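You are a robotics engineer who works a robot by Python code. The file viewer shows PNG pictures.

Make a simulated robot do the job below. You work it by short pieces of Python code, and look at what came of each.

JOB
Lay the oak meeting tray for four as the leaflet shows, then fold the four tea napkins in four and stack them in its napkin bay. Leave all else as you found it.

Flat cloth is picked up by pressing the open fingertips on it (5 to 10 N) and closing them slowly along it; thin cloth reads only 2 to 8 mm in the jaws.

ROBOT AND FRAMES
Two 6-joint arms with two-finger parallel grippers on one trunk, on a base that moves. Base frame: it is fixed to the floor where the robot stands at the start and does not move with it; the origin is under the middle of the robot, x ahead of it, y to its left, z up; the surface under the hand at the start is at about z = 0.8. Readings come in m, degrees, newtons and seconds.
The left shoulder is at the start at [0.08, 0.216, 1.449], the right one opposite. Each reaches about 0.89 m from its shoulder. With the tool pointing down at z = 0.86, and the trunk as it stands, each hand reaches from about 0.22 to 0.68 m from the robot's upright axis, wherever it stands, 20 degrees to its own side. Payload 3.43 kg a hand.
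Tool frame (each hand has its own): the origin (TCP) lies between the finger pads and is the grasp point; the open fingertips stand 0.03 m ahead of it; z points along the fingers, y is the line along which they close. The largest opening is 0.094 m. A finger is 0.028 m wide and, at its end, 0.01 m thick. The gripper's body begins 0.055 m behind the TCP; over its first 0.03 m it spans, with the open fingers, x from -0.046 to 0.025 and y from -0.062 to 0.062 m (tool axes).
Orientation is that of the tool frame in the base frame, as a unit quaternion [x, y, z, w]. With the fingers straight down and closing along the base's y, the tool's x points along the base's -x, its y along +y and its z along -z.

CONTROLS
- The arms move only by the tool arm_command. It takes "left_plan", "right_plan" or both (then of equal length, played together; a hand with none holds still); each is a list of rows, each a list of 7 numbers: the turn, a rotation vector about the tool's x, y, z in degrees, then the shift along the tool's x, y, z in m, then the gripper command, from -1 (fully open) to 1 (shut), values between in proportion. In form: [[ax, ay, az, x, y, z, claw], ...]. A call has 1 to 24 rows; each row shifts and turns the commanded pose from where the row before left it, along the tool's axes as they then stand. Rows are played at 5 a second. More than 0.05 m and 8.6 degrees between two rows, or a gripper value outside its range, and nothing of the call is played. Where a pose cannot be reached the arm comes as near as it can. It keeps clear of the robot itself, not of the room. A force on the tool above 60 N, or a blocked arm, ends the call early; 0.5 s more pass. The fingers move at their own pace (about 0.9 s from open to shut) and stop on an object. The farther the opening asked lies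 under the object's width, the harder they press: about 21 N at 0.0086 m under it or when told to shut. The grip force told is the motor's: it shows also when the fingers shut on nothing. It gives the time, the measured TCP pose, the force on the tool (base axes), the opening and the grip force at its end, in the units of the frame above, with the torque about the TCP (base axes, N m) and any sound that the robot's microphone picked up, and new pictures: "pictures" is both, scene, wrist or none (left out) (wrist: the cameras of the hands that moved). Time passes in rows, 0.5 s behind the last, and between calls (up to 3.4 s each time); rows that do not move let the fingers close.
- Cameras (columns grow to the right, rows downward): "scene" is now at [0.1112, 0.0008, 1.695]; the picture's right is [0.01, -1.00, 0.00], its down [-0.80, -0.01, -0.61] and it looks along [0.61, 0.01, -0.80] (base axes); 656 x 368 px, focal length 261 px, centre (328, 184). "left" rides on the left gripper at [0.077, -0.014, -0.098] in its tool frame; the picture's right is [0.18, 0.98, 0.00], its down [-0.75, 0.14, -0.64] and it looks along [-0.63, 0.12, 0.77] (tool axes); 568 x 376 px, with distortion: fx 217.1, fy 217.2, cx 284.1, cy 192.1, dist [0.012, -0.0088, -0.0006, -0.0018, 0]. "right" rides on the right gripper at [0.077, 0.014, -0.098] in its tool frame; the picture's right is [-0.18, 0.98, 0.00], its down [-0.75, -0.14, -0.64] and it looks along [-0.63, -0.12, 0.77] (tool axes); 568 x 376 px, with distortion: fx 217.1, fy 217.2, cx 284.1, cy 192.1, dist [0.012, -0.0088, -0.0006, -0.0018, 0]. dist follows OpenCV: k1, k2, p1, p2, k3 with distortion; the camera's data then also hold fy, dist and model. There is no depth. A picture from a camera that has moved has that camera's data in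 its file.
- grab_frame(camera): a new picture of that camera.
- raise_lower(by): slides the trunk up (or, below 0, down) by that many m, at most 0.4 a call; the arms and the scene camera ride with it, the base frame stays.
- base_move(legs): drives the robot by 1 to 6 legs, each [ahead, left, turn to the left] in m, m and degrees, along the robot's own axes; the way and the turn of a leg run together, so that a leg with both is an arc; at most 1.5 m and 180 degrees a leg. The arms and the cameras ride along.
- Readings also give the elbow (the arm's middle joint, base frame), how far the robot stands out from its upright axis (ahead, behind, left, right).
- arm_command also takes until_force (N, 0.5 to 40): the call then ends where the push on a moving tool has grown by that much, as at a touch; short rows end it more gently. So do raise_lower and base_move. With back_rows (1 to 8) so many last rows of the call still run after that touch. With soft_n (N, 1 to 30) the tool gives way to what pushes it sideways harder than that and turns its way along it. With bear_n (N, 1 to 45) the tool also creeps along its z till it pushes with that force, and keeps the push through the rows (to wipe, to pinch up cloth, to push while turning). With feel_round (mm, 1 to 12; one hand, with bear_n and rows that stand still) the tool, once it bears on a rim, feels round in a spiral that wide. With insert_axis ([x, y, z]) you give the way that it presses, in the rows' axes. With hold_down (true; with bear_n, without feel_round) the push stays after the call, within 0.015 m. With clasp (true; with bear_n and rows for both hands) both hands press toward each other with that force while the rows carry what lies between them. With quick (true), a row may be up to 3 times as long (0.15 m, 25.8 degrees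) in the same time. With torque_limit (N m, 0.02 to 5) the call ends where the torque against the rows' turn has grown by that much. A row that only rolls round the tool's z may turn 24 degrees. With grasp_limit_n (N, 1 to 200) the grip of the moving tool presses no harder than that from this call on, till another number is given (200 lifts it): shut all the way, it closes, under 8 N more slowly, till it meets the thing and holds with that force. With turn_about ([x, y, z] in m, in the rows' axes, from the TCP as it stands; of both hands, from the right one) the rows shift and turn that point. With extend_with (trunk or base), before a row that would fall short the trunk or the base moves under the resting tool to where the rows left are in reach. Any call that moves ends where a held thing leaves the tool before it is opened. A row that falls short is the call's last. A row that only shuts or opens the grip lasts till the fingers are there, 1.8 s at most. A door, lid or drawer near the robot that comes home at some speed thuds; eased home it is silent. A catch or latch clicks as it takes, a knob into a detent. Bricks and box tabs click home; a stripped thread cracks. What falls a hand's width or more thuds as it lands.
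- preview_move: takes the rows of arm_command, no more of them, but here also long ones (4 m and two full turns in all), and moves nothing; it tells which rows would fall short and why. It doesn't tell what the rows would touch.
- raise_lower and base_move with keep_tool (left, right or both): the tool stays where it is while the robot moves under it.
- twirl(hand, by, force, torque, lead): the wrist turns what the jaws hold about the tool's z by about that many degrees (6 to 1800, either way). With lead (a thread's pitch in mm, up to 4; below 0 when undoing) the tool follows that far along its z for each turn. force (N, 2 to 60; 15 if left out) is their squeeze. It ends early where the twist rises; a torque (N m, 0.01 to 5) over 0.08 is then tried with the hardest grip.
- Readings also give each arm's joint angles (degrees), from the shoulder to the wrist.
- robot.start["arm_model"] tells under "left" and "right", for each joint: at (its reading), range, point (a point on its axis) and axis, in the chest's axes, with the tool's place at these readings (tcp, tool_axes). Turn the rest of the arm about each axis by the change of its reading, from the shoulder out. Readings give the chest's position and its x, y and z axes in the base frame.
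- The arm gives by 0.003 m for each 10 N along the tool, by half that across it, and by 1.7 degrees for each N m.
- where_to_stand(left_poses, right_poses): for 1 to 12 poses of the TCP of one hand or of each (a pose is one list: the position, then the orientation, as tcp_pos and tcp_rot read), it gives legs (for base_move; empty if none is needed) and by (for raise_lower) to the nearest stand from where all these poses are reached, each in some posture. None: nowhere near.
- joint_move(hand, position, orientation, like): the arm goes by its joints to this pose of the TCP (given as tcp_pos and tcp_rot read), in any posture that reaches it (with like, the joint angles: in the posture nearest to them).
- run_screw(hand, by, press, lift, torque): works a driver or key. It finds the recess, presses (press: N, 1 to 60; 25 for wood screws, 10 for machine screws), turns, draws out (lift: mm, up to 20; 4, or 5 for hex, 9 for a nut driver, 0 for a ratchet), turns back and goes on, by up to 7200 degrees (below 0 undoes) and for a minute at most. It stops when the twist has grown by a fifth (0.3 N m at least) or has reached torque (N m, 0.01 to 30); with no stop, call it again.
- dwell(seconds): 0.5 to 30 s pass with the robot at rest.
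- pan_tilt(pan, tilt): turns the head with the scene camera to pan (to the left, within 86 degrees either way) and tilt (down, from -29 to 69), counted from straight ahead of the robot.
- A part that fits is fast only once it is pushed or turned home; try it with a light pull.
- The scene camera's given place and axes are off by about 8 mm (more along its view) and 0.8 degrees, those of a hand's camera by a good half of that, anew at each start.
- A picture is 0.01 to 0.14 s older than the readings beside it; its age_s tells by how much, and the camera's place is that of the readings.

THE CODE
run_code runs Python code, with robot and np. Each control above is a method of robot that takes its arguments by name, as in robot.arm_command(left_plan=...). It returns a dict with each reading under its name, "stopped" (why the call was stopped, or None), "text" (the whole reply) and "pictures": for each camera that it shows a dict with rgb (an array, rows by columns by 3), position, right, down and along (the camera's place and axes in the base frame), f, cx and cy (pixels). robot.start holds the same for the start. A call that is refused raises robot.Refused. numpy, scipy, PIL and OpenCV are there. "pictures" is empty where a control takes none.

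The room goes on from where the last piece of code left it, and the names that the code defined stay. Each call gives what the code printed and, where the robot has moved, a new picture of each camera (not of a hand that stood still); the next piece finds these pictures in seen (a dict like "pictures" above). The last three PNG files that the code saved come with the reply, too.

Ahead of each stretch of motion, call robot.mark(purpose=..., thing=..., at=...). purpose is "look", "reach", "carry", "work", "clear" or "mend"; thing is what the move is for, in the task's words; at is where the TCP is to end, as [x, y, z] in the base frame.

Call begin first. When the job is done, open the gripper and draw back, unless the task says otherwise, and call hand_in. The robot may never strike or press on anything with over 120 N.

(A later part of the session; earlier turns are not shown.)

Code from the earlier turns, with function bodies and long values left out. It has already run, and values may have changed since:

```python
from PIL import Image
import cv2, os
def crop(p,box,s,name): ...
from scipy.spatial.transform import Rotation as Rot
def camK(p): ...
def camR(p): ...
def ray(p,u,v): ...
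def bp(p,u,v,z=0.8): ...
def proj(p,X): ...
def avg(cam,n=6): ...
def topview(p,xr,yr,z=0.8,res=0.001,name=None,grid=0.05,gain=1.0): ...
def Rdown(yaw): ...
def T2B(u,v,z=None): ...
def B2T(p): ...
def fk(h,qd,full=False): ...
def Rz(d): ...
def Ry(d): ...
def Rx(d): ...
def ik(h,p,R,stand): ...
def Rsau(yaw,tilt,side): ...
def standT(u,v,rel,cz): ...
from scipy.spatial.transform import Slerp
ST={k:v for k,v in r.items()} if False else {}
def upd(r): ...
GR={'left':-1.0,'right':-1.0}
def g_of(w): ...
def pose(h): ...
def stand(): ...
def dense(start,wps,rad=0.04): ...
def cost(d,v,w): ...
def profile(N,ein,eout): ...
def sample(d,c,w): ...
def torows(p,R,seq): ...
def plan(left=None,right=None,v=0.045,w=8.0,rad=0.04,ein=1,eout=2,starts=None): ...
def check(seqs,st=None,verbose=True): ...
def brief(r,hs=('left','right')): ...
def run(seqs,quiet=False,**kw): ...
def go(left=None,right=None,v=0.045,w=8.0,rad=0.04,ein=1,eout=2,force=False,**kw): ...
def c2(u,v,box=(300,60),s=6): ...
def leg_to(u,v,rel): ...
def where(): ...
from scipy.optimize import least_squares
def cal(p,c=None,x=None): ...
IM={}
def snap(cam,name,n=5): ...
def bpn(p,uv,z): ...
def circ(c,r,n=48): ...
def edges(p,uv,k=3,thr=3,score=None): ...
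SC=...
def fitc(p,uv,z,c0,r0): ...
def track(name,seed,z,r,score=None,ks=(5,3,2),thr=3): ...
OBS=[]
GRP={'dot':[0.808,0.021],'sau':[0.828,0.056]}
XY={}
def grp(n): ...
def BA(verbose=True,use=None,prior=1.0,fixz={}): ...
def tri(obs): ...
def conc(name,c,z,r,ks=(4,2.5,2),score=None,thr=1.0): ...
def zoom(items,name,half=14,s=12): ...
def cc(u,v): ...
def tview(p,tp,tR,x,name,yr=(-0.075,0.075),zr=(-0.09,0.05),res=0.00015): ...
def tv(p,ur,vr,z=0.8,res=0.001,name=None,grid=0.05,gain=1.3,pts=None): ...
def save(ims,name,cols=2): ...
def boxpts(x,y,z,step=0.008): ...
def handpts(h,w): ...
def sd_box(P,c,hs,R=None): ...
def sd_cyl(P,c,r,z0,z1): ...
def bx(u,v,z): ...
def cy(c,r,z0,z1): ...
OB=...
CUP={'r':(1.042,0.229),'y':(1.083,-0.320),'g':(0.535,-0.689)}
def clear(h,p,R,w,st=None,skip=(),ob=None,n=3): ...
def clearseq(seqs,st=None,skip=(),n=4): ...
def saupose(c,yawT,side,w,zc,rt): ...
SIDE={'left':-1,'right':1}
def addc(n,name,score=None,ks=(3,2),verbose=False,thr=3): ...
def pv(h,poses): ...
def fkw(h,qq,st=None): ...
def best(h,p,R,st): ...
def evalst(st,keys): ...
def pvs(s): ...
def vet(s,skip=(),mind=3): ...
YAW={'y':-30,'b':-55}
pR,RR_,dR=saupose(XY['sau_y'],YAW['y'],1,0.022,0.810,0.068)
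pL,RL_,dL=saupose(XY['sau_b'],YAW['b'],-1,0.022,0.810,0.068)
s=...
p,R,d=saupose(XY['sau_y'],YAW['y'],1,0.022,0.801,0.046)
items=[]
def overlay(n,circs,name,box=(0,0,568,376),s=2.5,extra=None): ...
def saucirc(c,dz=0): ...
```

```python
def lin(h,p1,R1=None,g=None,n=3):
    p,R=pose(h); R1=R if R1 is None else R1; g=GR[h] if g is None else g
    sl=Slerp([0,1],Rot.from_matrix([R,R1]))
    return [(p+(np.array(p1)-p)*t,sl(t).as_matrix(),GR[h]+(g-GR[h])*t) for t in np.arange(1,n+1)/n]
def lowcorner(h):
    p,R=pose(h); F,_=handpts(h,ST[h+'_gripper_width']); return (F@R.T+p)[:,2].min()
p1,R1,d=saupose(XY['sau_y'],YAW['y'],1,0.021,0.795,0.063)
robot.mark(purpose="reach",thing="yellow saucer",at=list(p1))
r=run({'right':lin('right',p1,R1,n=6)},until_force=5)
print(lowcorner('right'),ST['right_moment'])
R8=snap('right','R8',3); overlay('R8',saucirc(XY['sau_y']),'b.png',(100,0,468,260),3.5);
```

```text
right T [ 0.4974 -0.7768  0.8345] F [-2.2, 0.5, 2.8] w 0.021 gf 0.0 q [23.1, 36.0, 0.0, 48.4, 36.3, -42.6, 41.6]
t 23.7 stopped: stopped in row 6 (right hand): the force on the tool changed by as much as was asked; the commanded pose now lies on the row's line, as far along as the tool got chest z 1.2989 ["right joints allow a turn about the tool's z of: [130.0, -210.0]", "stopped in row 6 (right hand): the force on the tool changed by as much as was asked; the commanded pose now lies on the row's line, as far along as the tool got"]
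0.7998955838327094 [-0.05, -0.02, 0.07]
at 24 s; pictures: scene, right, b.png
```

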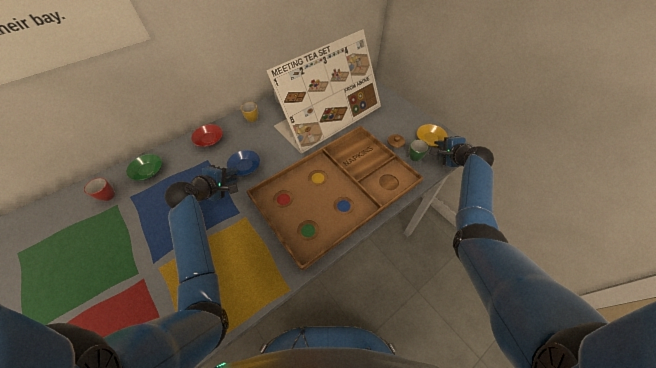

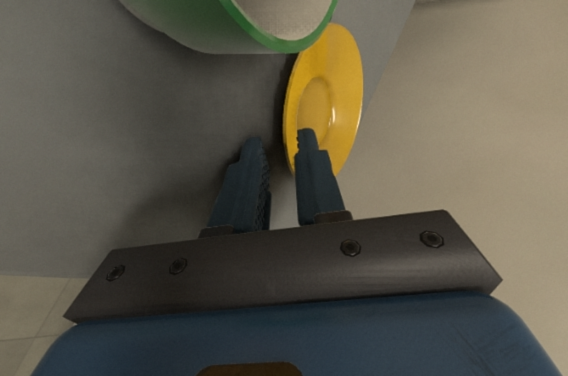

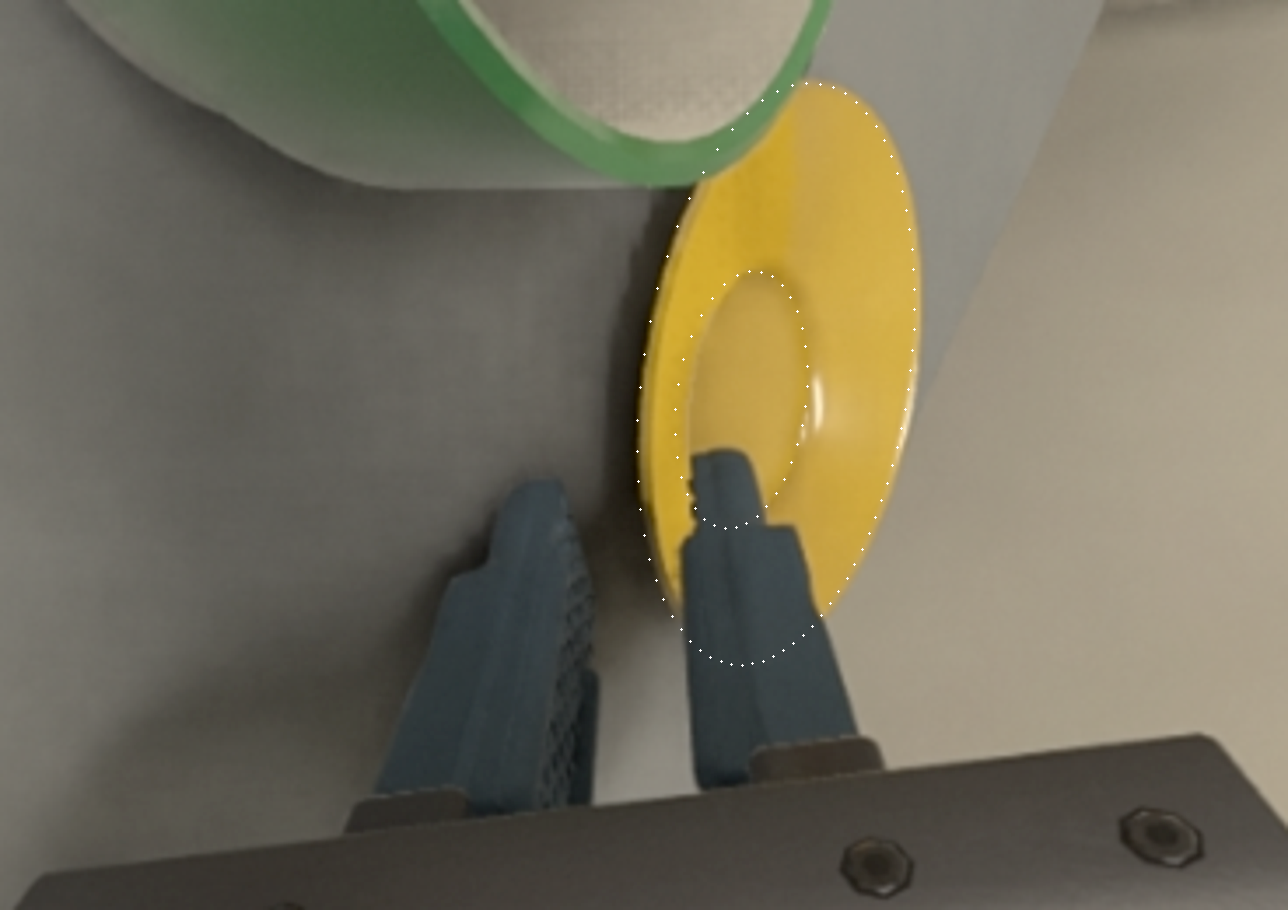

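```python
p1,R1,d=saupose(XY['sau_y'],YAW['y'],1,0.021,0.8008,0.046)
robot.mark(purpose="reach",thing="yellow saucer",at=list(p1))
p0=pose('right')[0]; g0=GR['right']
seq=[(p0+(p1-p0)*t+[0,0,(p1[2]-p0[2])*(1-t)],R1,g0) for t in (0.3,0.65,0.9,1.0)]+[(p1,R1,g0)]+[(p1,R1,g) for g in (g_of(0.013),g_of(0.005),1,1)]
r=run({'right':seq})
R9=snap('right','R9',3); overlay('R9',saucirc(XY['sau_y']),'b.png',(100,0,468,260),3.5);
```

```text
right T [ 0.5135 -0.7853  0.8342] F [-1.0, 0.6, 0.9] w 0.0069 gf 6.2 q [22.2, 40.3, 0.0, 40.6, 38.3, -39.3, 39.3]
t 31.3 stopped: None chest z 1.2989 ["right joints allow a turn about the tool's z of: [130.0, -210.0]"]
at 31 s; pictures: scene, right, b.png
```

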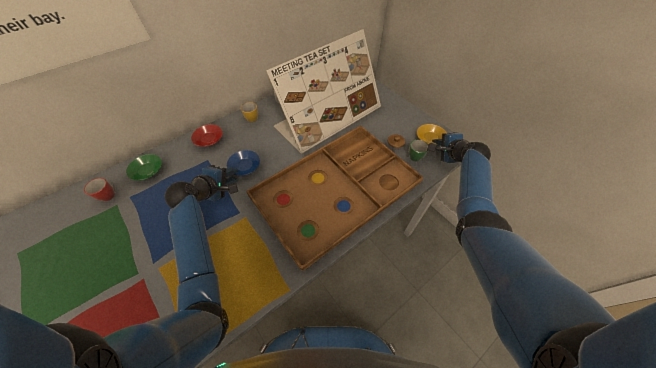

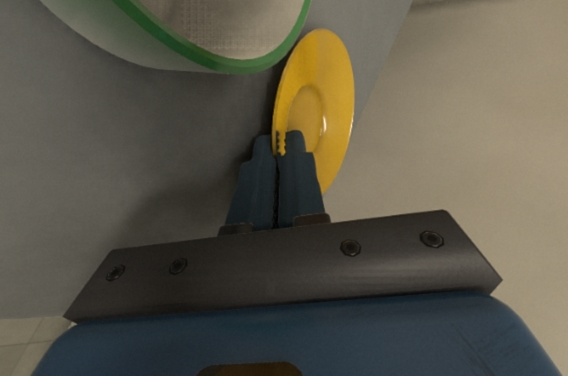

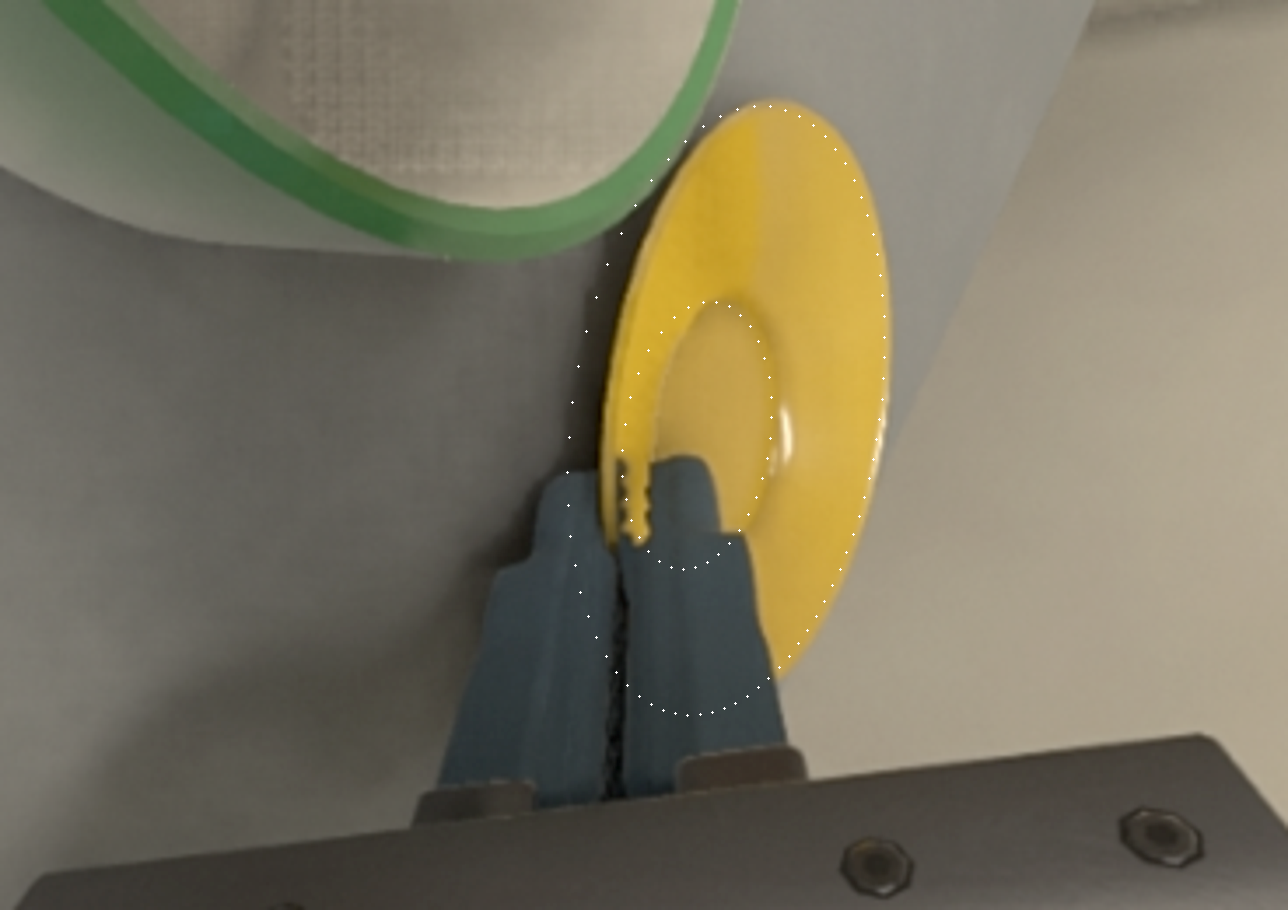

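```python
r=robot.grab_frame(camera='right'); print({k:v for k,v in r.items() if k.startswith('right') })
def circ3(c,n,r,N=90):
    n=n/np.linalg.norm(n); a=np.cross(n,[1,0,0.]); a/=np.linalg.norm(a); b=np.cross(n,a); t=np.linspace(0,2*np.pi,N,endpoint=False)[:,None]
    return c+r*(a*np.cos(t)+b*np.sin(t))
def fingmask(n,h,w,tp,tR,grow=5):
    p=cal(IM[n]); m=np.zeros(p['rgb'].shape[:2],np.uint8)
    for s_ in (1,-1):
        for (t,z) in ((0.010,(0.003,0.031)),(0.016,(-0.055,0.004))):
            uv=proj(p,boxpts((-0.014,0.014),tuple(sorted((s_*w/2,s_*(w/2+t)))),z,0.1)@tR.T+tp); cv2.fillConvexPoly(m,cv2.convexHull(uv.astype(np.int32)),1)
    uv=proj(p,boxpts((-0.046,0.025),(-0.048,0.048),(-0.085,-0.055),0.01)@tR.T+tp); cv2.fillConvexPoly(m,cv2.convexHull(uv.astype(np.int32)),1)
    return cv2.dilate(m,np.ones((2*grow+1,)*2,np.uint8))
def fit3(n,h,c0,n0,r,score,ks=(10,6,3,2),thr=3,show=None,fixn=False):
    p=cal(IM[n]); tp,tR=pose(h); m=fingmask(n,h,ST[h+'_gripper_width'],tp,tR); n0=np.array(n0,float)
    x=np.r_[c0,n0[:2]/n0[2]]; d=np.array(p['dist'],float)
    for k in ks:
        uv=edges(p,proj(p,circ3(x[:3],np.r_[x[3:],1],r,120)),k,thr,score); uv=uv[m[uv[:,1].round().astype(int),uv[:,0].round().astype(int)]==0]
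        xy=cv2.undistortPoints(uv.reshape(-1,1,2),camK(p),d)[:,0]; ry=np.c_[xy,np.ones(len(xy))]@camR(p)
        def res(x):
            nn=np.r_[x[3:],1]; s=((x[:3]-p['position'])@nn)/(ry@nn); X=p['position']+ry*s[:,None]
            e=(np.linalg.norm(X-x[:3],axis=1)-r)*1000
            return np.r_[e,(x[3:]-n0[:2]/n0[2])*(1000 if fixn else 1)]
        f=least_squares(res,x,loss='cauchy',f_scale=0.4,x_scale=[1e-3]*3+[0.02]*2); x=f.x
    nn=np.r_[x[3:],1]; nn/=np.linalg.norm(nn)
    if show: overlay(n,[circ3(x[:3],nn,r)],show,(100,0,468,260),3)
    return x[:3],nn,len(uv),np.median(np.abs(f.fun)).round(2)
def inhand(h,c,n):
    tp,tR=pose(h); cl=tR.T@(c-tp); nl=tR.T@n
    dn=-(np.array([0,0,1.])-nl*nl[2]); dn/=np.linalg.norm(dn)
    print('centre T',B2T(c).round(4),'tilt %.1f'%np.degrees(np.arccos(n[2])),'in tool',cl.round(4),nl.round(3),'rim in tool',(cl+dn*0.058).round(4))
    return cl,nl
c,n,N,e=fit3('R9','right',np.r_[XY['sau_y']+dR[:2]*0.003,0.823],np.r_[dR[:2]*0.1,1],0.058,SC['y'],show='a.png'); print(N,e); inhand('right',c,n)
```

```text
{}
83 0.15
centre T [ 0.5699 -0.8182  0.8223] tilt 2.3 in tool [-0.0003  0.0307  0.0589] [ 0.001  0.814 -0.581] rim in tool [-0.0004 -0.003   0.0117]
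at 31 s; pictures: a.png
```

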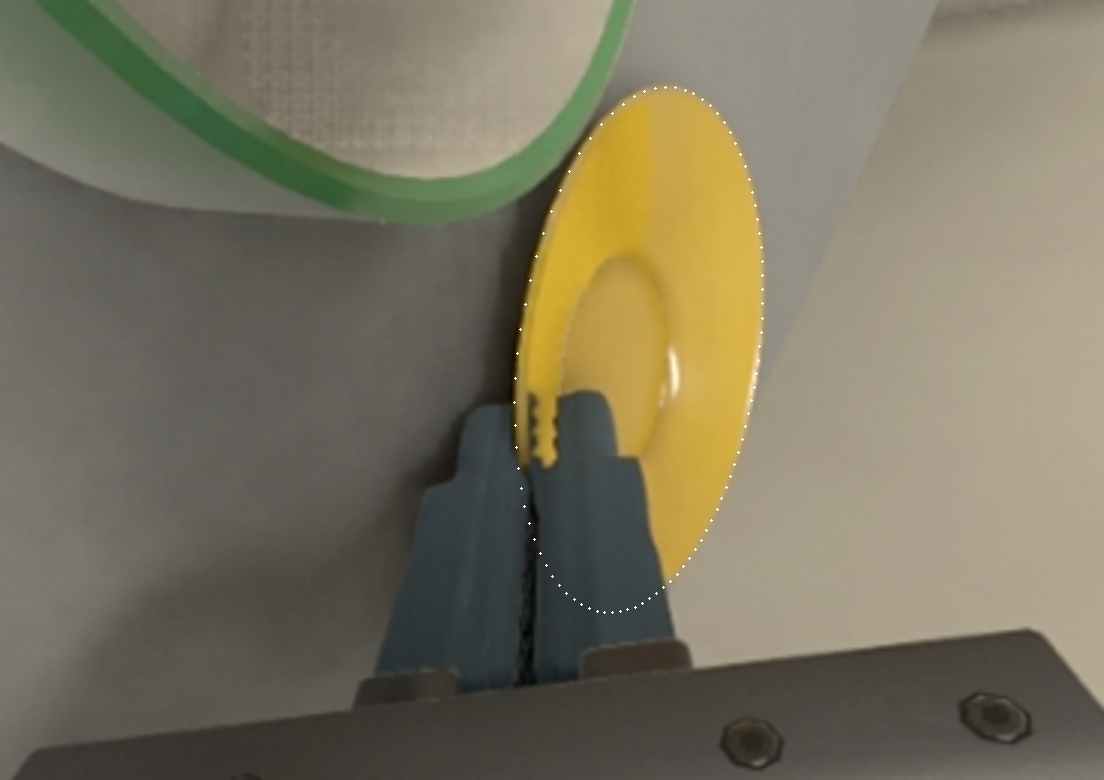

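```python
p0,R1=pose('right')
robot.mark(purpose="carry",thing="yellow saucer",at=list(np.r_[XY['dot_y'],0.85]))
seq=[(p0+[0,0,z],R1,1) for z in (0.003,0.008,0.016,0.026,0.036,0.042)]
r=run({'right':seq})
R10=snap('right','R10',3)
c,n,N,e=fit3('R10','right',c+[0,0,0.036],np.r_[dR[:2]*0.15,1],0.058,SC['y'],ks=(14,10,6,3,2),show='a.png'); print(N,e); cl,nl=inhand('right',c,n)
```

```text
right T [ 0.5136 -0.7856  0.8751] F [-1.8, 0.0, -1.2] w 0.0055 gf 2.9 q [22.1, 38.2, 0.0, 52.1, 32.0, -47.3, 47.6]
t 33.0 stopped: None chest z 1.2989 ["right joints allow a turn about the tool's z of: [120.0, -220.0]"]
82 0.15
centre T [ 0.57   -0.8185  0.8585] tilt 8.0 in tool [-0.0003  0.0273  0.0616] [-0.     0.865 -0.503] rim in tool [-0.0003 -0.0018  0.0114]
at 33 s; pictures: scene, right, a.png
```

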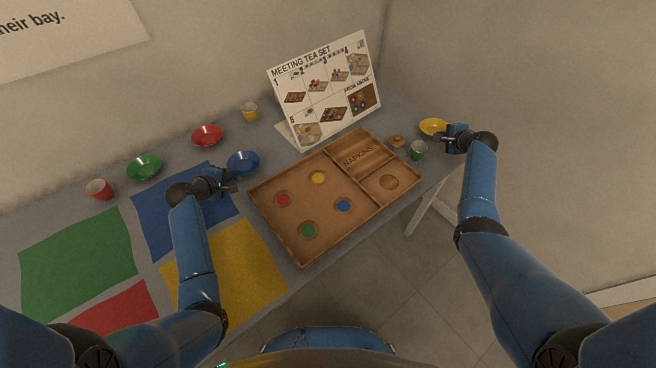

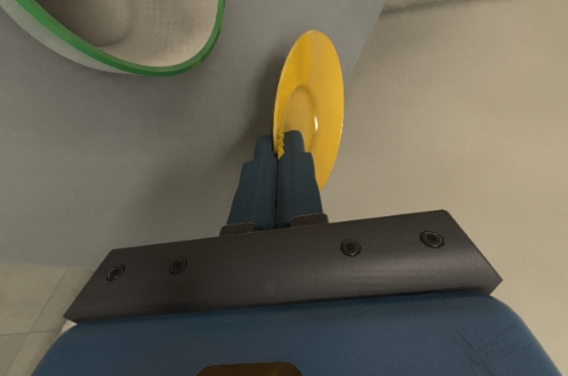

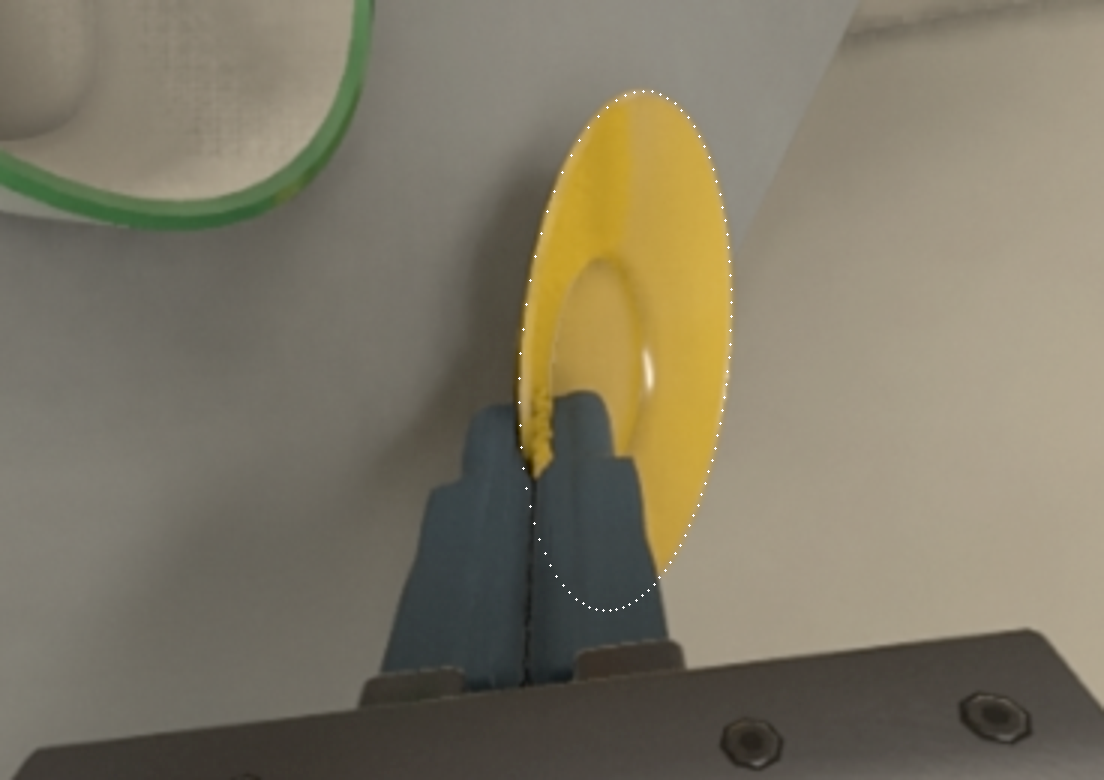

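```python
ZW=0.8043
def putpose(h,cl,nl,well,yawT,tilt,gap,fwd=0.0015):
    """tool pose so that the held saucer leans by tilt (far side low), its far foot edge gap above the well floor"""
    a0=np.degrees(np.arctan2(-nl[2],abs(nl[1]))); R=Rsau(21.5+yawT,90-(a0+tilt),SIDE[h])
    n=R@nl; d=np.array([np.cos(np.radians(21.5+yawT)),np.sin(np.radians(21.5+yawT)),0])
    s_=np.cross([0,0,1],d); n2=n-s_*(n@s_); n2/=np.linalg.norm(n2); R=Rot.align_vectors([n2],[n])[0].as_matrix()@R; n=R@nl
    foot=np.r_[well,ZW+gap+0.031*np.sin(np.radians(tilt))]+d*fwd
    return foot+0.020*n-R@cl,R,d
def pad(seq,N): return seq+[seq[-1]]*(N-len(seq))
PY=10
pp,Rp,dp=putpose('right',cl,nl,XY['dot_y'],PY,5,0.0)
print(B2T(pp),clear('right',pp,Rp,0.014))
p0,R0_=pose('right')
sR=plan(right=[(p0+[0,0,0.05],None),(pp+[0,0,0.075],Rp),(pp+[0,0,0.016],Rp)],v=0.03,w=5,rad=0.05,ein=2,eout=3)['right']
p1,R1,d=saupose(XY['sau_b'],YAW['b'],-1,0.0233,0.8008,0.046); pm=saupose(XY['sau_b'],YAW['b'],-1,0.0233,0.8008,0.062)[0]
sL=plan(left=[(pm,R1),(p1,R1)],v=0.004,rad=0.002)['left']; print(len(sL),len(sR))
sL=sL+[sL[-1]]*2+[(p1,R1,1)]
s={'left':pad(sL,len(sR)),'right':sR}; vet(s,skip=('sau_y','sau_b'))
```

```text
[ 0.61798331 -0.36502123  0.84008137] [(0, 'fing', 'tfloor'), (9, 'fing', 'table'), (11, 'body', 'tdiv')]
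8 20
left rows 20 min margin 30.4 at 0 end q [ 20.  12.   0.  87.  35. -58.  44.] max dq 1.0 elbow z min 0.948
right rows 20 min margin 33.7 at 0 end q [-11.   9.   0.  93.  35. -58.  47.] max dq 8.0 elbow z min 0.947
 clear left [(1, 'fing', 'table', 3), (33, 'body', 'table', 3), (51, 'body', 'tfar', 6), (51, 'body', 'tleft', 6)]
 clear right [(21, 'body', 'tdiv', 19), (22, 'fing', 'tfloor', 19), (26, 'fing', 'cup_g', 5), (30, 'body', 'tdiv2', 19)]
 preview left every row is in reach
 preview right every row is in reach
at 33 s; pictures: scene
```

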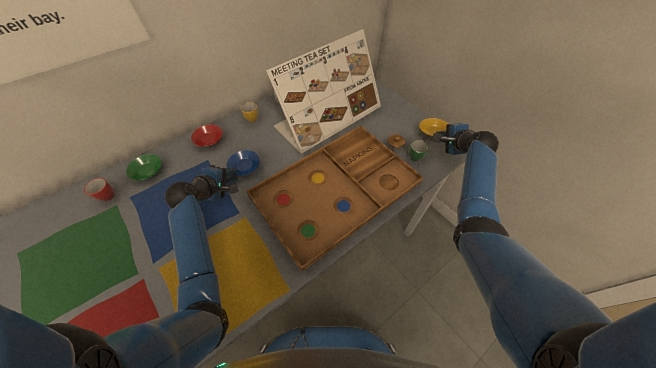

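```python
def heldclear(seq,ptsl,skip=()):
    D={}
    for i,(p,R,g) in enumerate(seq):
        P=B2T(ptsl@R.T+p)
        for k,f in OB.items():
            if k in skip: continue
            d=round(float(f(P).min()*1000))
            if k not in D or d<D[k][0]: D[k]=(d,i)
    print(' held',sorted([(d,k,i) for k,(d,i) in D.items()])[:4])
def saupts(cl,nl): return np.vstack([circ3(cl,nl,0.058,36),circ3(cl-0.02*nl,nl,0.031,24),circ3(cl-0.011*nl,nl,0.045,24)])
PY=3
pp,Rp,dp=putpose('right',cl,nl,XY['dot_y'],PY,5,0.0)
sR=plan(right=[(p0+[0,0,0.07],None),(pp+[0,0,0.09],Rp),(pp+[0,0,0.016],Rp)],v=0.032,w=5,rad=0.05,ein=2,eout=3)['right']
s={'left':pad(sL,len(sR)),'right':sR}; heldclear(sR,saupts(cl,nl),skip=('sau_y',)); check(s); clearseq(s,skip=('sau_y','sau_b'))
robot.mark(purpose="carry",thing="yellow saucer",at=list(pp))
r=run(s)
tp,tR=pose('right'); R11=snap('right','R11',3)
c,n,N,e=fit3('R11','right',tp+tR@cl,tR@nl,0.058,SC['y'],ks=(6,3,2),show='a.png'); print(N,e); cl,nl=inhand('right',c,n)
L11=snap('left','L11',3)
cb,nb,N,e=fit3('L11','left',np.r_[XY['sau_b']+dL[:2]*0.003,0.823],np.r_[dL[:2]*0.05,1],0.058,SC['b'],show='b.png'); print(N,e); inhand('left',cb,nb)
```

```text
held [(11, 'tfloor', 19), (20, 'table', 19), (20, 'tfar', 19), (25, 'tdiv', 19)]
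left rows 20 min margin 30.4 at 0 end q [ 20.  12.   0.  87.  35. -58.  44.] max dq 1.0 elbow z min 0.948
right rows 20 min margin 33.8 at 0 end q [-15.   6.   0.  96.  26. -53.  58.] max dq 7.0 elbow z min 0.943
 clear left [(1, 'fing', 'table', 3), (33, 'body', 'table', 3), (51, 'body', 'tfar', 6), (51, 'body', 'tleft', 6)]
 clear right [(22, 'fing', 'tfloor', 19), (31, 'fing', 'table', 19), (33, 'body', 'tdiv', 19), (40, 'body', 'tfloor', 19)]
left T [ 0.8513 -0.1291  0.8387] F [-0.5, -1.6, 1.7] w 0.0048 gf 21.7 q [20.5, 11.6, 0.0, 86.9, 35.6, -57.6, 44.0]
right T [ 0.6166 -0.3569  0.8553] F [-1.1, 0.5, -1.8] w 0.0055 gf 2.9 q [-14.8, 6.4, 0.0, 95.8, 25.8, -53.0, 58.1]
t 37.4 stopped: None chest z 1.2989 ["left joints allow a turn about the tool's z of: [210.0, -120.0]", "right joints allow a turn about the tool's z of: [110.0, -230.0]"]
81 0.17
centre T [ 0.6822 -0.3542  0.8423] tilt 5.2 in tool [-0.0005  0.0273  0.0611] [ 0.004  0.866 -0.501] rim in tool [-0.0007 -0.0018  0.0109]
78 0.2
centre T [ 0.8891 -0.1829  0.8229] tilt 4.5 in tool [ 0.     -0.0268  0.062 ] [-0.008 -0.845 -0.535] rim in tool [0.0003 0.0043 0.0131]
at 37 s; pictures: scene, right, left, a.png, b.png
```

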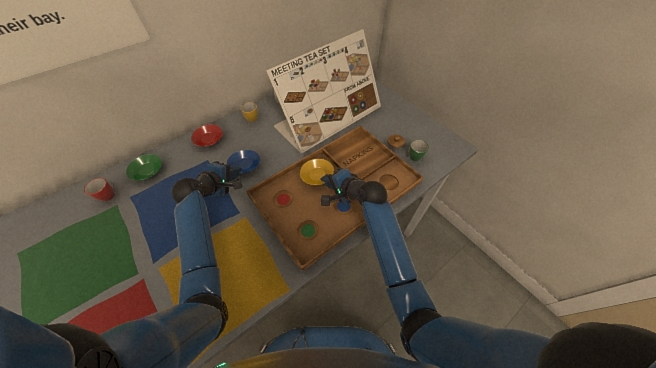

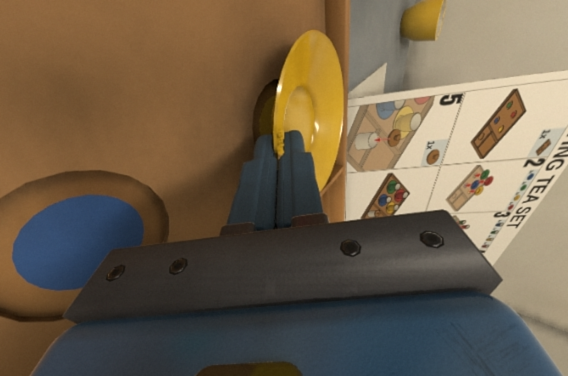

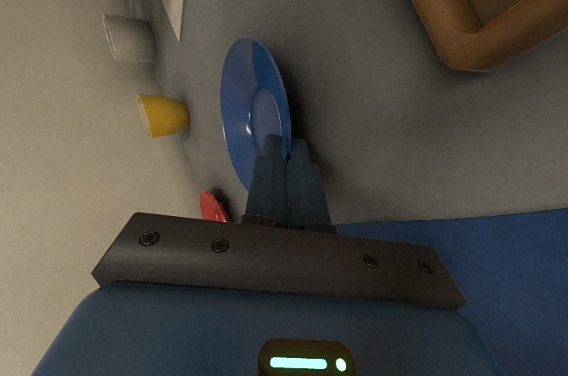

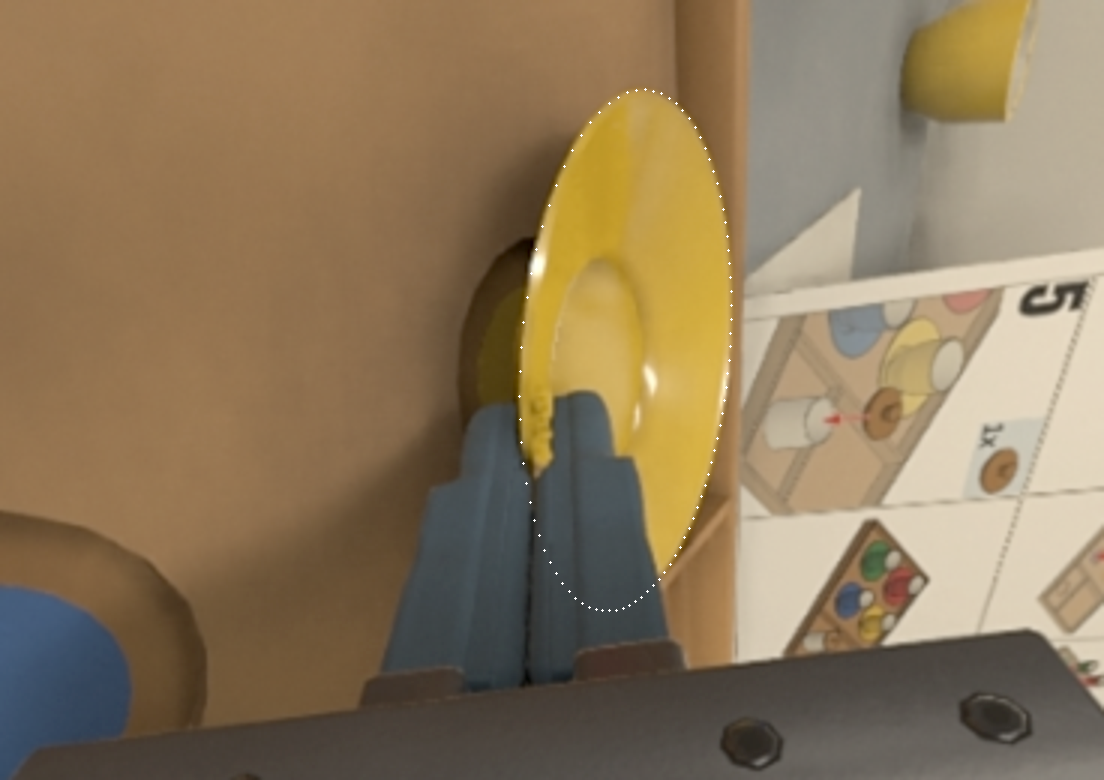

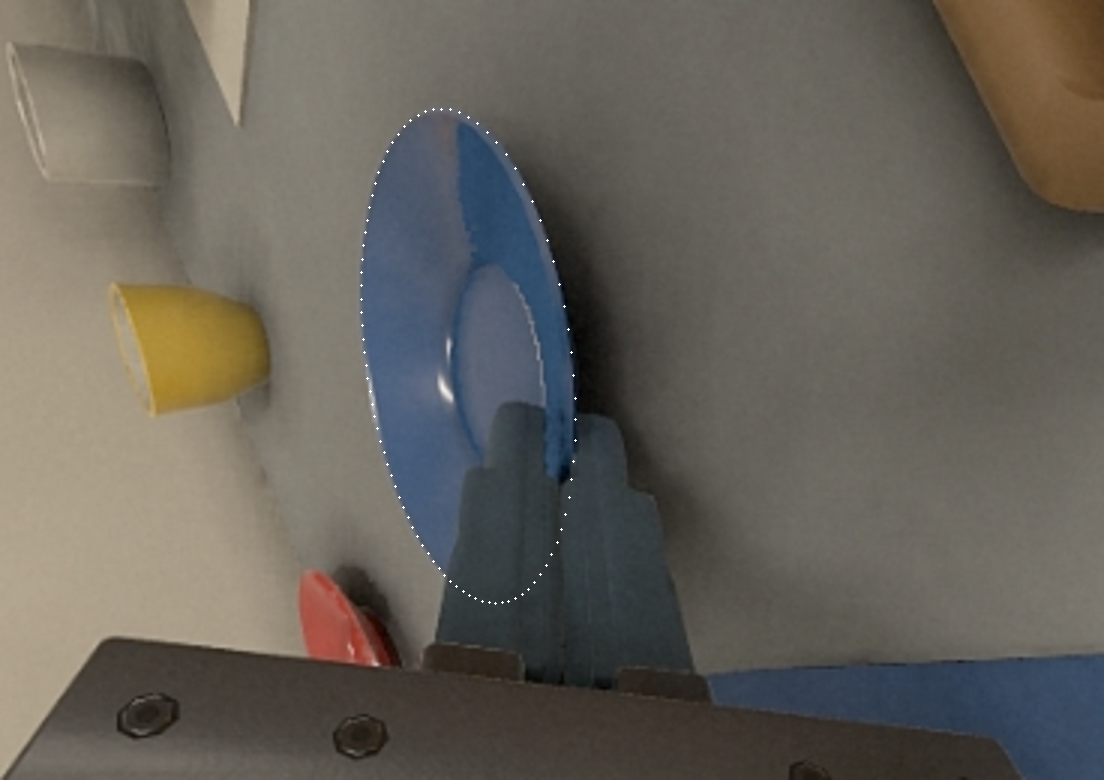

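```python
cs=[]
for k in 'yb': cs+=[circ(np.r_[XY['dot_'+k],ZW],0.0219,48),circ(np.r_[XY['dot_'+k],0.808],0.0334,72)]
overlay('R11',cs,'a.png',(0,0,400,340),3.5)
im=Image.fromarray(R11['rgb']).crop((340,60,568,300)).resize((228*5,240*5),Image.BICUBIC).rotate(90,expand=True); im.save('b.png')
```

```text
at 37 s; pictures: a.png, b.png
```

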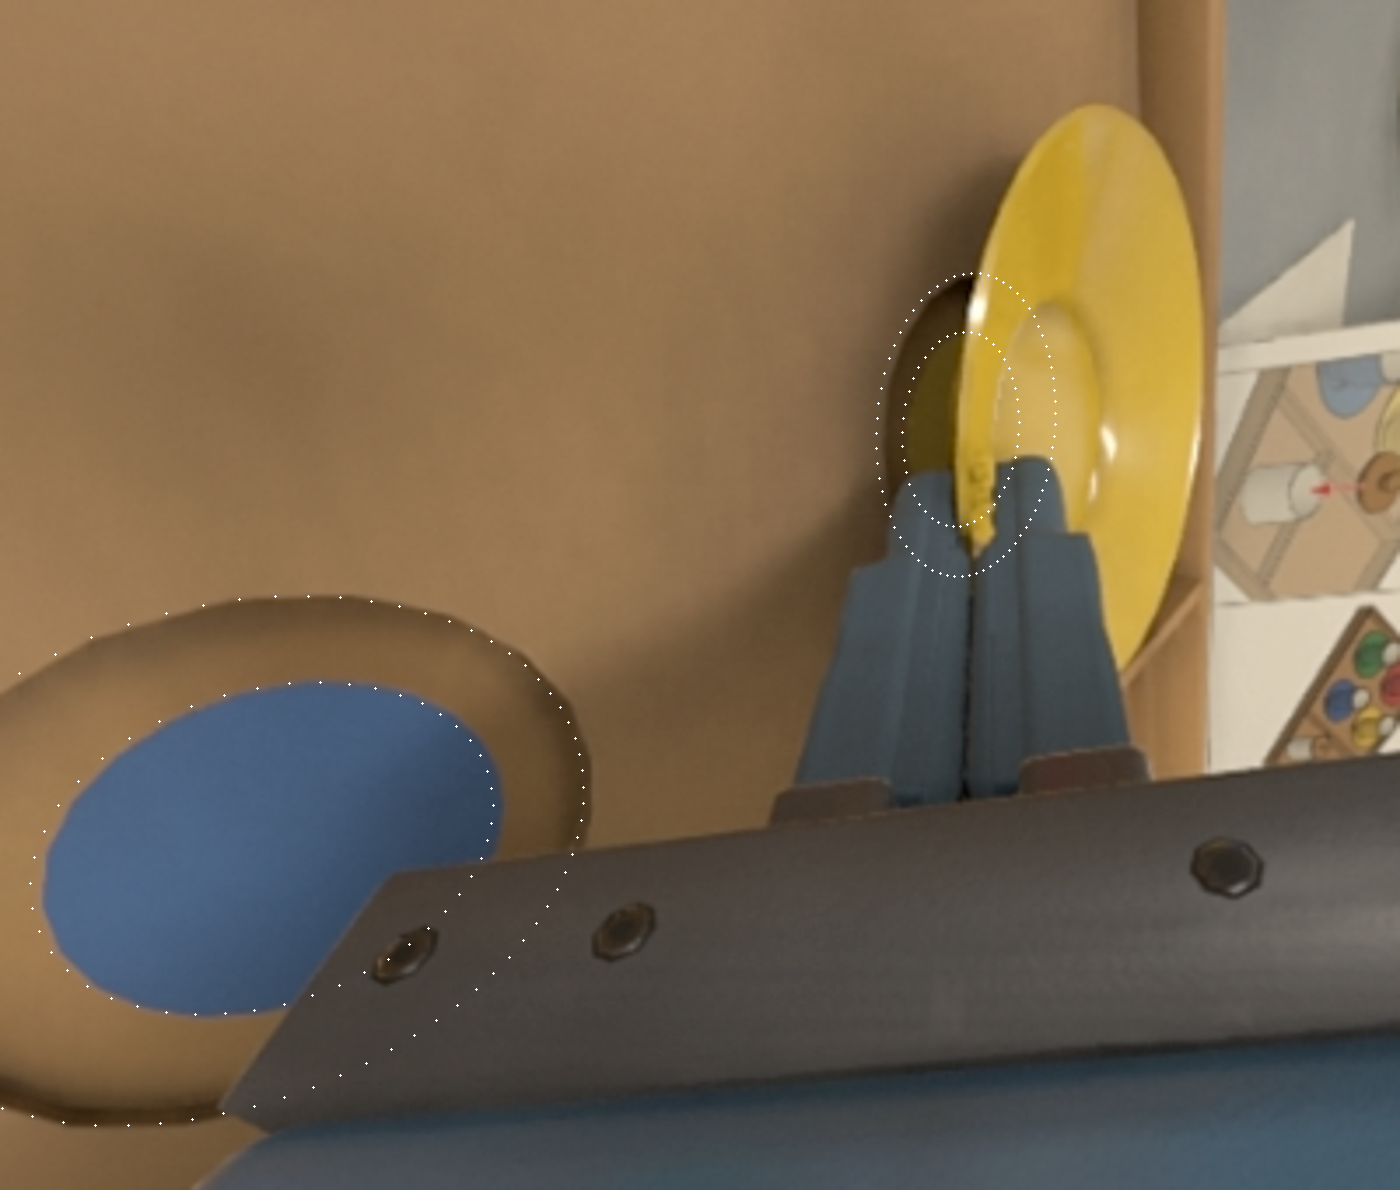

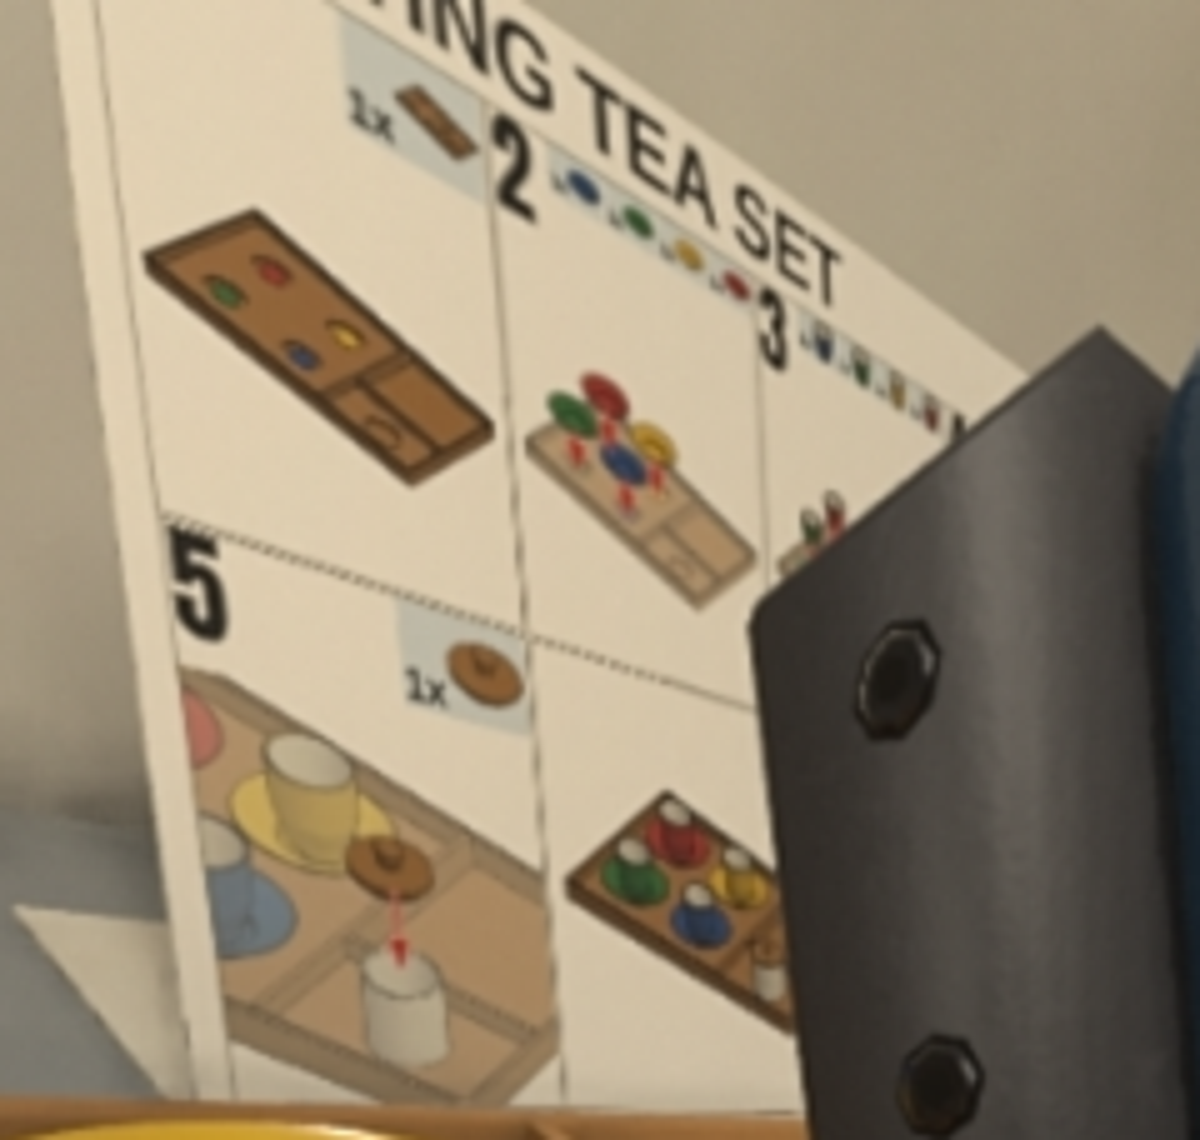

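```python
def addm(n,name,mask=None,keep=None,ks=(4,2.5),score=None,thr=3):
    p=cal(IM[n]); g=GRP[grp(name)]; a=np.r_[XY[name],g[1]]
    for k in ks:
        uv=edges(p,proj(p,circ([a[0],a[1],g[0]],a[2],96)),k,thr,score or SC[name.split('_')[1][0]])
        if mask is not None: uv=uv[mask[uv[:,1].round().astype(int),uv[:,0].round().astype(int)]==0]
        if keep is not None: uv=uv[keep(uv)]
        a,e=fitc(p,uv,g[0],a,a[2])
    uv=uv[e<max(2.5*np.median(e),0.0004)]; OBS.append((n,name,uv)); print(n,name,((a-np.r_[XY[name],g[1]])*1000).round(1),len(uv))
addm('R11','dot_b',fingmask('R11','right',0.0055,*pose('right')))
addm('R7','sau_y',keep=lambda uv:(uv[:,1]<120)&(uv[:,1]>52)|((uv[:,0]>305)&(uv[:,1]<155)))
addm('L7','sau_b',keep=lambda uv:(uv[:,1]<150))
GRP['wel']=[0.8085,0.0334]
BA()
for n,k in (('R11','b'),('R0','g'),('L5','r')):
    p=cal(IM[n]); a=[0.8085,0.0334]; c=XY['dot_'+k]
    m=fingmask('R11','right',0.0055,*pose('right')) if n=='R11' else np.zeros((376,568))
    for kk in (4,2):
        uv=edges(p,proj(p,circ([c[0],c[1],a[0]],a[1],96)),kk,1.0); uv=uv[m[uv[:,1].round().astype(int),uv[:,0].round().astype(int)]==0]
        f=least_squares(lambda a:np.hypot(*(bpn(p,uv,a[0])[:,:2]-c).T)-a[1],a,loss='soft_l1',f_scale=0.0003); a=f.x
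    print(n,a.round(4))
tp,tR=pose('right'); c,n,N,e=fit3('R11','right',tp+tR@cl,tR@nl,0.058,SC['y'],ks=(3,2)); cl,nl=inhand('right',c,n)
```

```text
R11 dot_b [ 1.1 -0.7  0.4] 66
R7 sau_y [ 1.3 -1.2  1.1] 52
L7 sau_b [ 0.5 -0.6  0.7] 53
cost 111.9 edge bias [-0.25 -0.32 -0.29]
scene [ 2.6 -1.4  3.9] [-0.45 -0.06 -0.16] sd [0.7 0.7 0.5]
left [-0.2  2.6 -0.4] [ 0.37 -0.4  -0.29] sd [0.4 0.4 0.4]
right [2.3 3.3 6.4] [-0.09  0.1   0.42] sd [0.4 0.3 0.4]
dot [0.8053 0.0223] sd [0.0007 0.0001]
sau [0.8216 0.0584] sd [0.0005 0.0001]
dot_b [ 0.5394 -0.3549] sd [0.0003 0.0003]
dot_g [ 0.539  -0.2147] sd [0.0002 0.0002]
dot_r [ 0.679  -0.2145] sd [0.0003 0.0003]
dot_y [ 0.6796 -0.3544] sd [0.0004 0.0003]
sau_b [ 0.8864 -0.1798] sd [0.0003 0.0003]
sau_g [1.0796 0.1039] sd [0.0004 0.0004]
sau_r [ 1.0928 -0.1315] sd [0.0004 0.0003]
sau_y [ 0.5671 -0.8161] sd [0.0003 0.0003]
R11 [0.809  0.0338]
R0 [0.8085 0.0335]
L5 [0.8074 0.0337]
centre T [ 0.6812 -0.3537  0.8431] tilt 5.4 in tool [0.0001 0.0273 0.0598] [ 0.006  0.867 -0.498] rim in tool [-0.0001 -0.0016  0.0095]
at 37 s; pictures: none, as the robot has not moved
```

```python
ZW=0.805; HS=0.0212; ZF=0.8087
def putpose(h,cl,nl,well,yawT,tilt,gap,fwd=0.001):
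    a0=np.degrees(np.arctan2(-nl[2],abs(nl[1]))); R=Rsau(21.5+yawT,90-(a0+tilt),SIDE[h])
    n=R@nl; d=np.array([np.cos(np.radians(21.5+yawT)),np.sin(np.radians(21.5+yawT)),0])
    s_=np.cross([0,0,1],d); n2=n-s_*(n@s_); n2/=np.linalg.norm(n2); R=Rot.align_vectors([n2],[n])[0].as_matrix()@R; n=R@nl
    foot=np.r_[well,ZW+gap+0.031*np.sin(np.radians(tilt))]+d*fwd
    return foot+HS*n-R@cl,R,d
def cornerz(h,p,R,w): return (handpts(h,w)[0]@R.T+p)[:,2].min()
def saurelease(h,pp,Rp,dp,wopen=0.015):
    p0=pose(h)[0]
    down=[(p0+(pp-p0)*t,Rp,GR[h]) for t in (0.3,0.6,0.82,0.95,1.0)]
    p2=pp+dp*0.0015; p2[2]+=(ZF+0.0007)-cornerz(h,p2,Rp,wopen); go_=g_of(wopen)
    print('corner held',round(cornerz(h,pp,Rp,0.005),4),'dz on opening',round(p2[2]-pp[2],4),clear(h,p2,Rp,wopen))
    rel=[(pp,Rp,go_),(p2,Rp,go_)]+[(p2-dp*t,Rp,go_) for t in (0.002,0.005,0.009,0.014)]+[(p2-dp*0.021+[0,0,0.003],Rp,go_),(p2-dp*0.03+[0,0,0.012],Rp,go_)]
    return down,rel
pp,Rp,dp=putpose('right',cl,nl,XY['dot_y'],PY,5,0.0)
down,rel=saurelease('right',pp,Rp,dp); clearseq({'right':down+rel})
robot.mark(purpose="carry",thing="yellow saucer",at=list(pp))
r=run({'right':down})
robot.mark(purpose="clear",thing="yellow saucer",at=list(rel[-1][0]))
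r=run({'right':rel})
R12=snap('right','R12',3)
c,n,N,e=fit3('R12','right',np.r_[XY['dot_y'],ZW+HS],[0,0,1],0.0584,SC['y'],ks=(8,5,3,2),show='a.png'); print(N,e,'off well mm',((B2T(c)[:2]-B2T(XY['dot_y']))*1000).round(1),c[2].round(4),n.round(3))
```

```text
corner held 0.8131 dz on opening 0.0004 [(0, 'fing', 'tfloor'), (9, 'fing', 'table'), (25, 'body', 'tfloor')]
 clear right [(0, 'fing', 'tfloor', 5), (9, 'fing', 'table', 5), (24, 'body', 'tfloor', 4), (26, 'body', 'tdiv', 9)]
right T [ 0.6177 -0.3583  0.842 ] F [-0.6, 0.1, 2.0] w 0.0055 gf 2.8 q [-14.2, 6.6, 0.0, 92.9, 28.7, -51.2, 55.6]
t 38.5 stopped: None chest z 1.299 ["right joints allow a turn about the tool's z of: [110.0, -220.0]"]
right T [ 0.5884 -0.3587  0.852 ] F [1.8, 0.3, -0.7] w 0.0155 gf 0.0 q [-12.7, 2.5, 0.0, 99.8, 28.0, -54.3, 56.2]
t 40.5 stopped: None chest z 1.2989 ["right joints allow a turn about the tool's z of: [110.0, -220.0]"]
88 0.18 off well mm [3.3 0.1] 0.8269 [-0.009  0.004  1.   ]
at 41 s; pictures: scene, right, a.png
```

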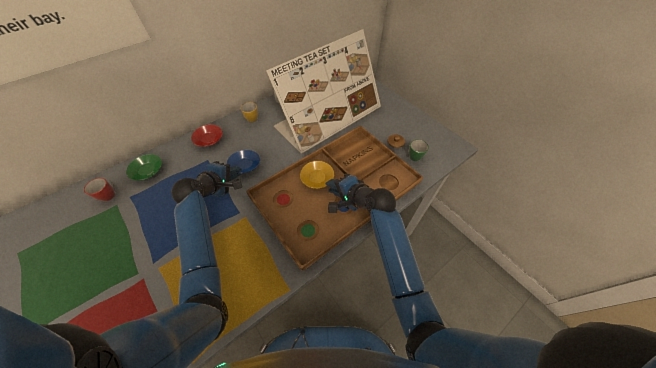

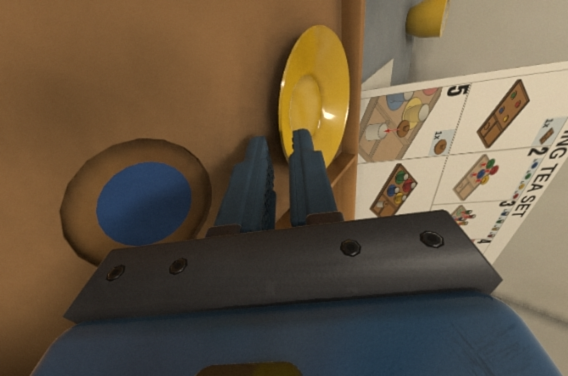

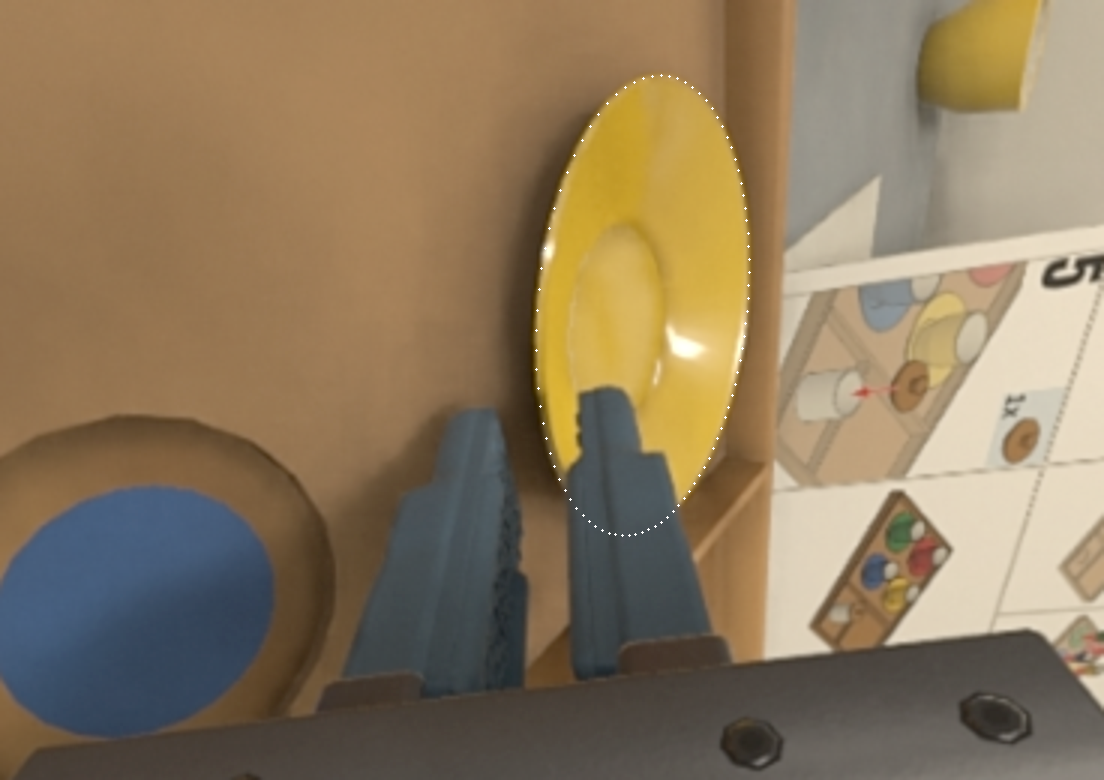

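```python
S12=snap('scene','S12',6)
def chk(n,k,what='sau'):
    c=XY['dot_'+k]; z,r_=(ZW+0.0216,0.058) if what=='sau' else (GRP['dot'][0],0.022)
    a,uv=track(n,[c[0],c[1],z],z,r_,SC[k],(4,2.5,2)); print(n,what,k,'off mm',((B2T(a)[:2]-B2T(c))*1000).round(1),'r',a[2].round(4),len(uv)); return a
chk('S12','y');chk('S12','r','dot');chk('S12','g','dot');chk('R12','b','dot');
```

```text
S12 sau y off mm [2.2 0.7] r 0.058 36
S12 dot r off mm [0.3 0.5] r 0.0212 45
S12 dot g off mm [0.1 0.3] r 0.0212 44
R12 dot b off mm [0.4 0.1] r 0.0222 48
at 41 s; pictures: none, as the robot has not moved
```

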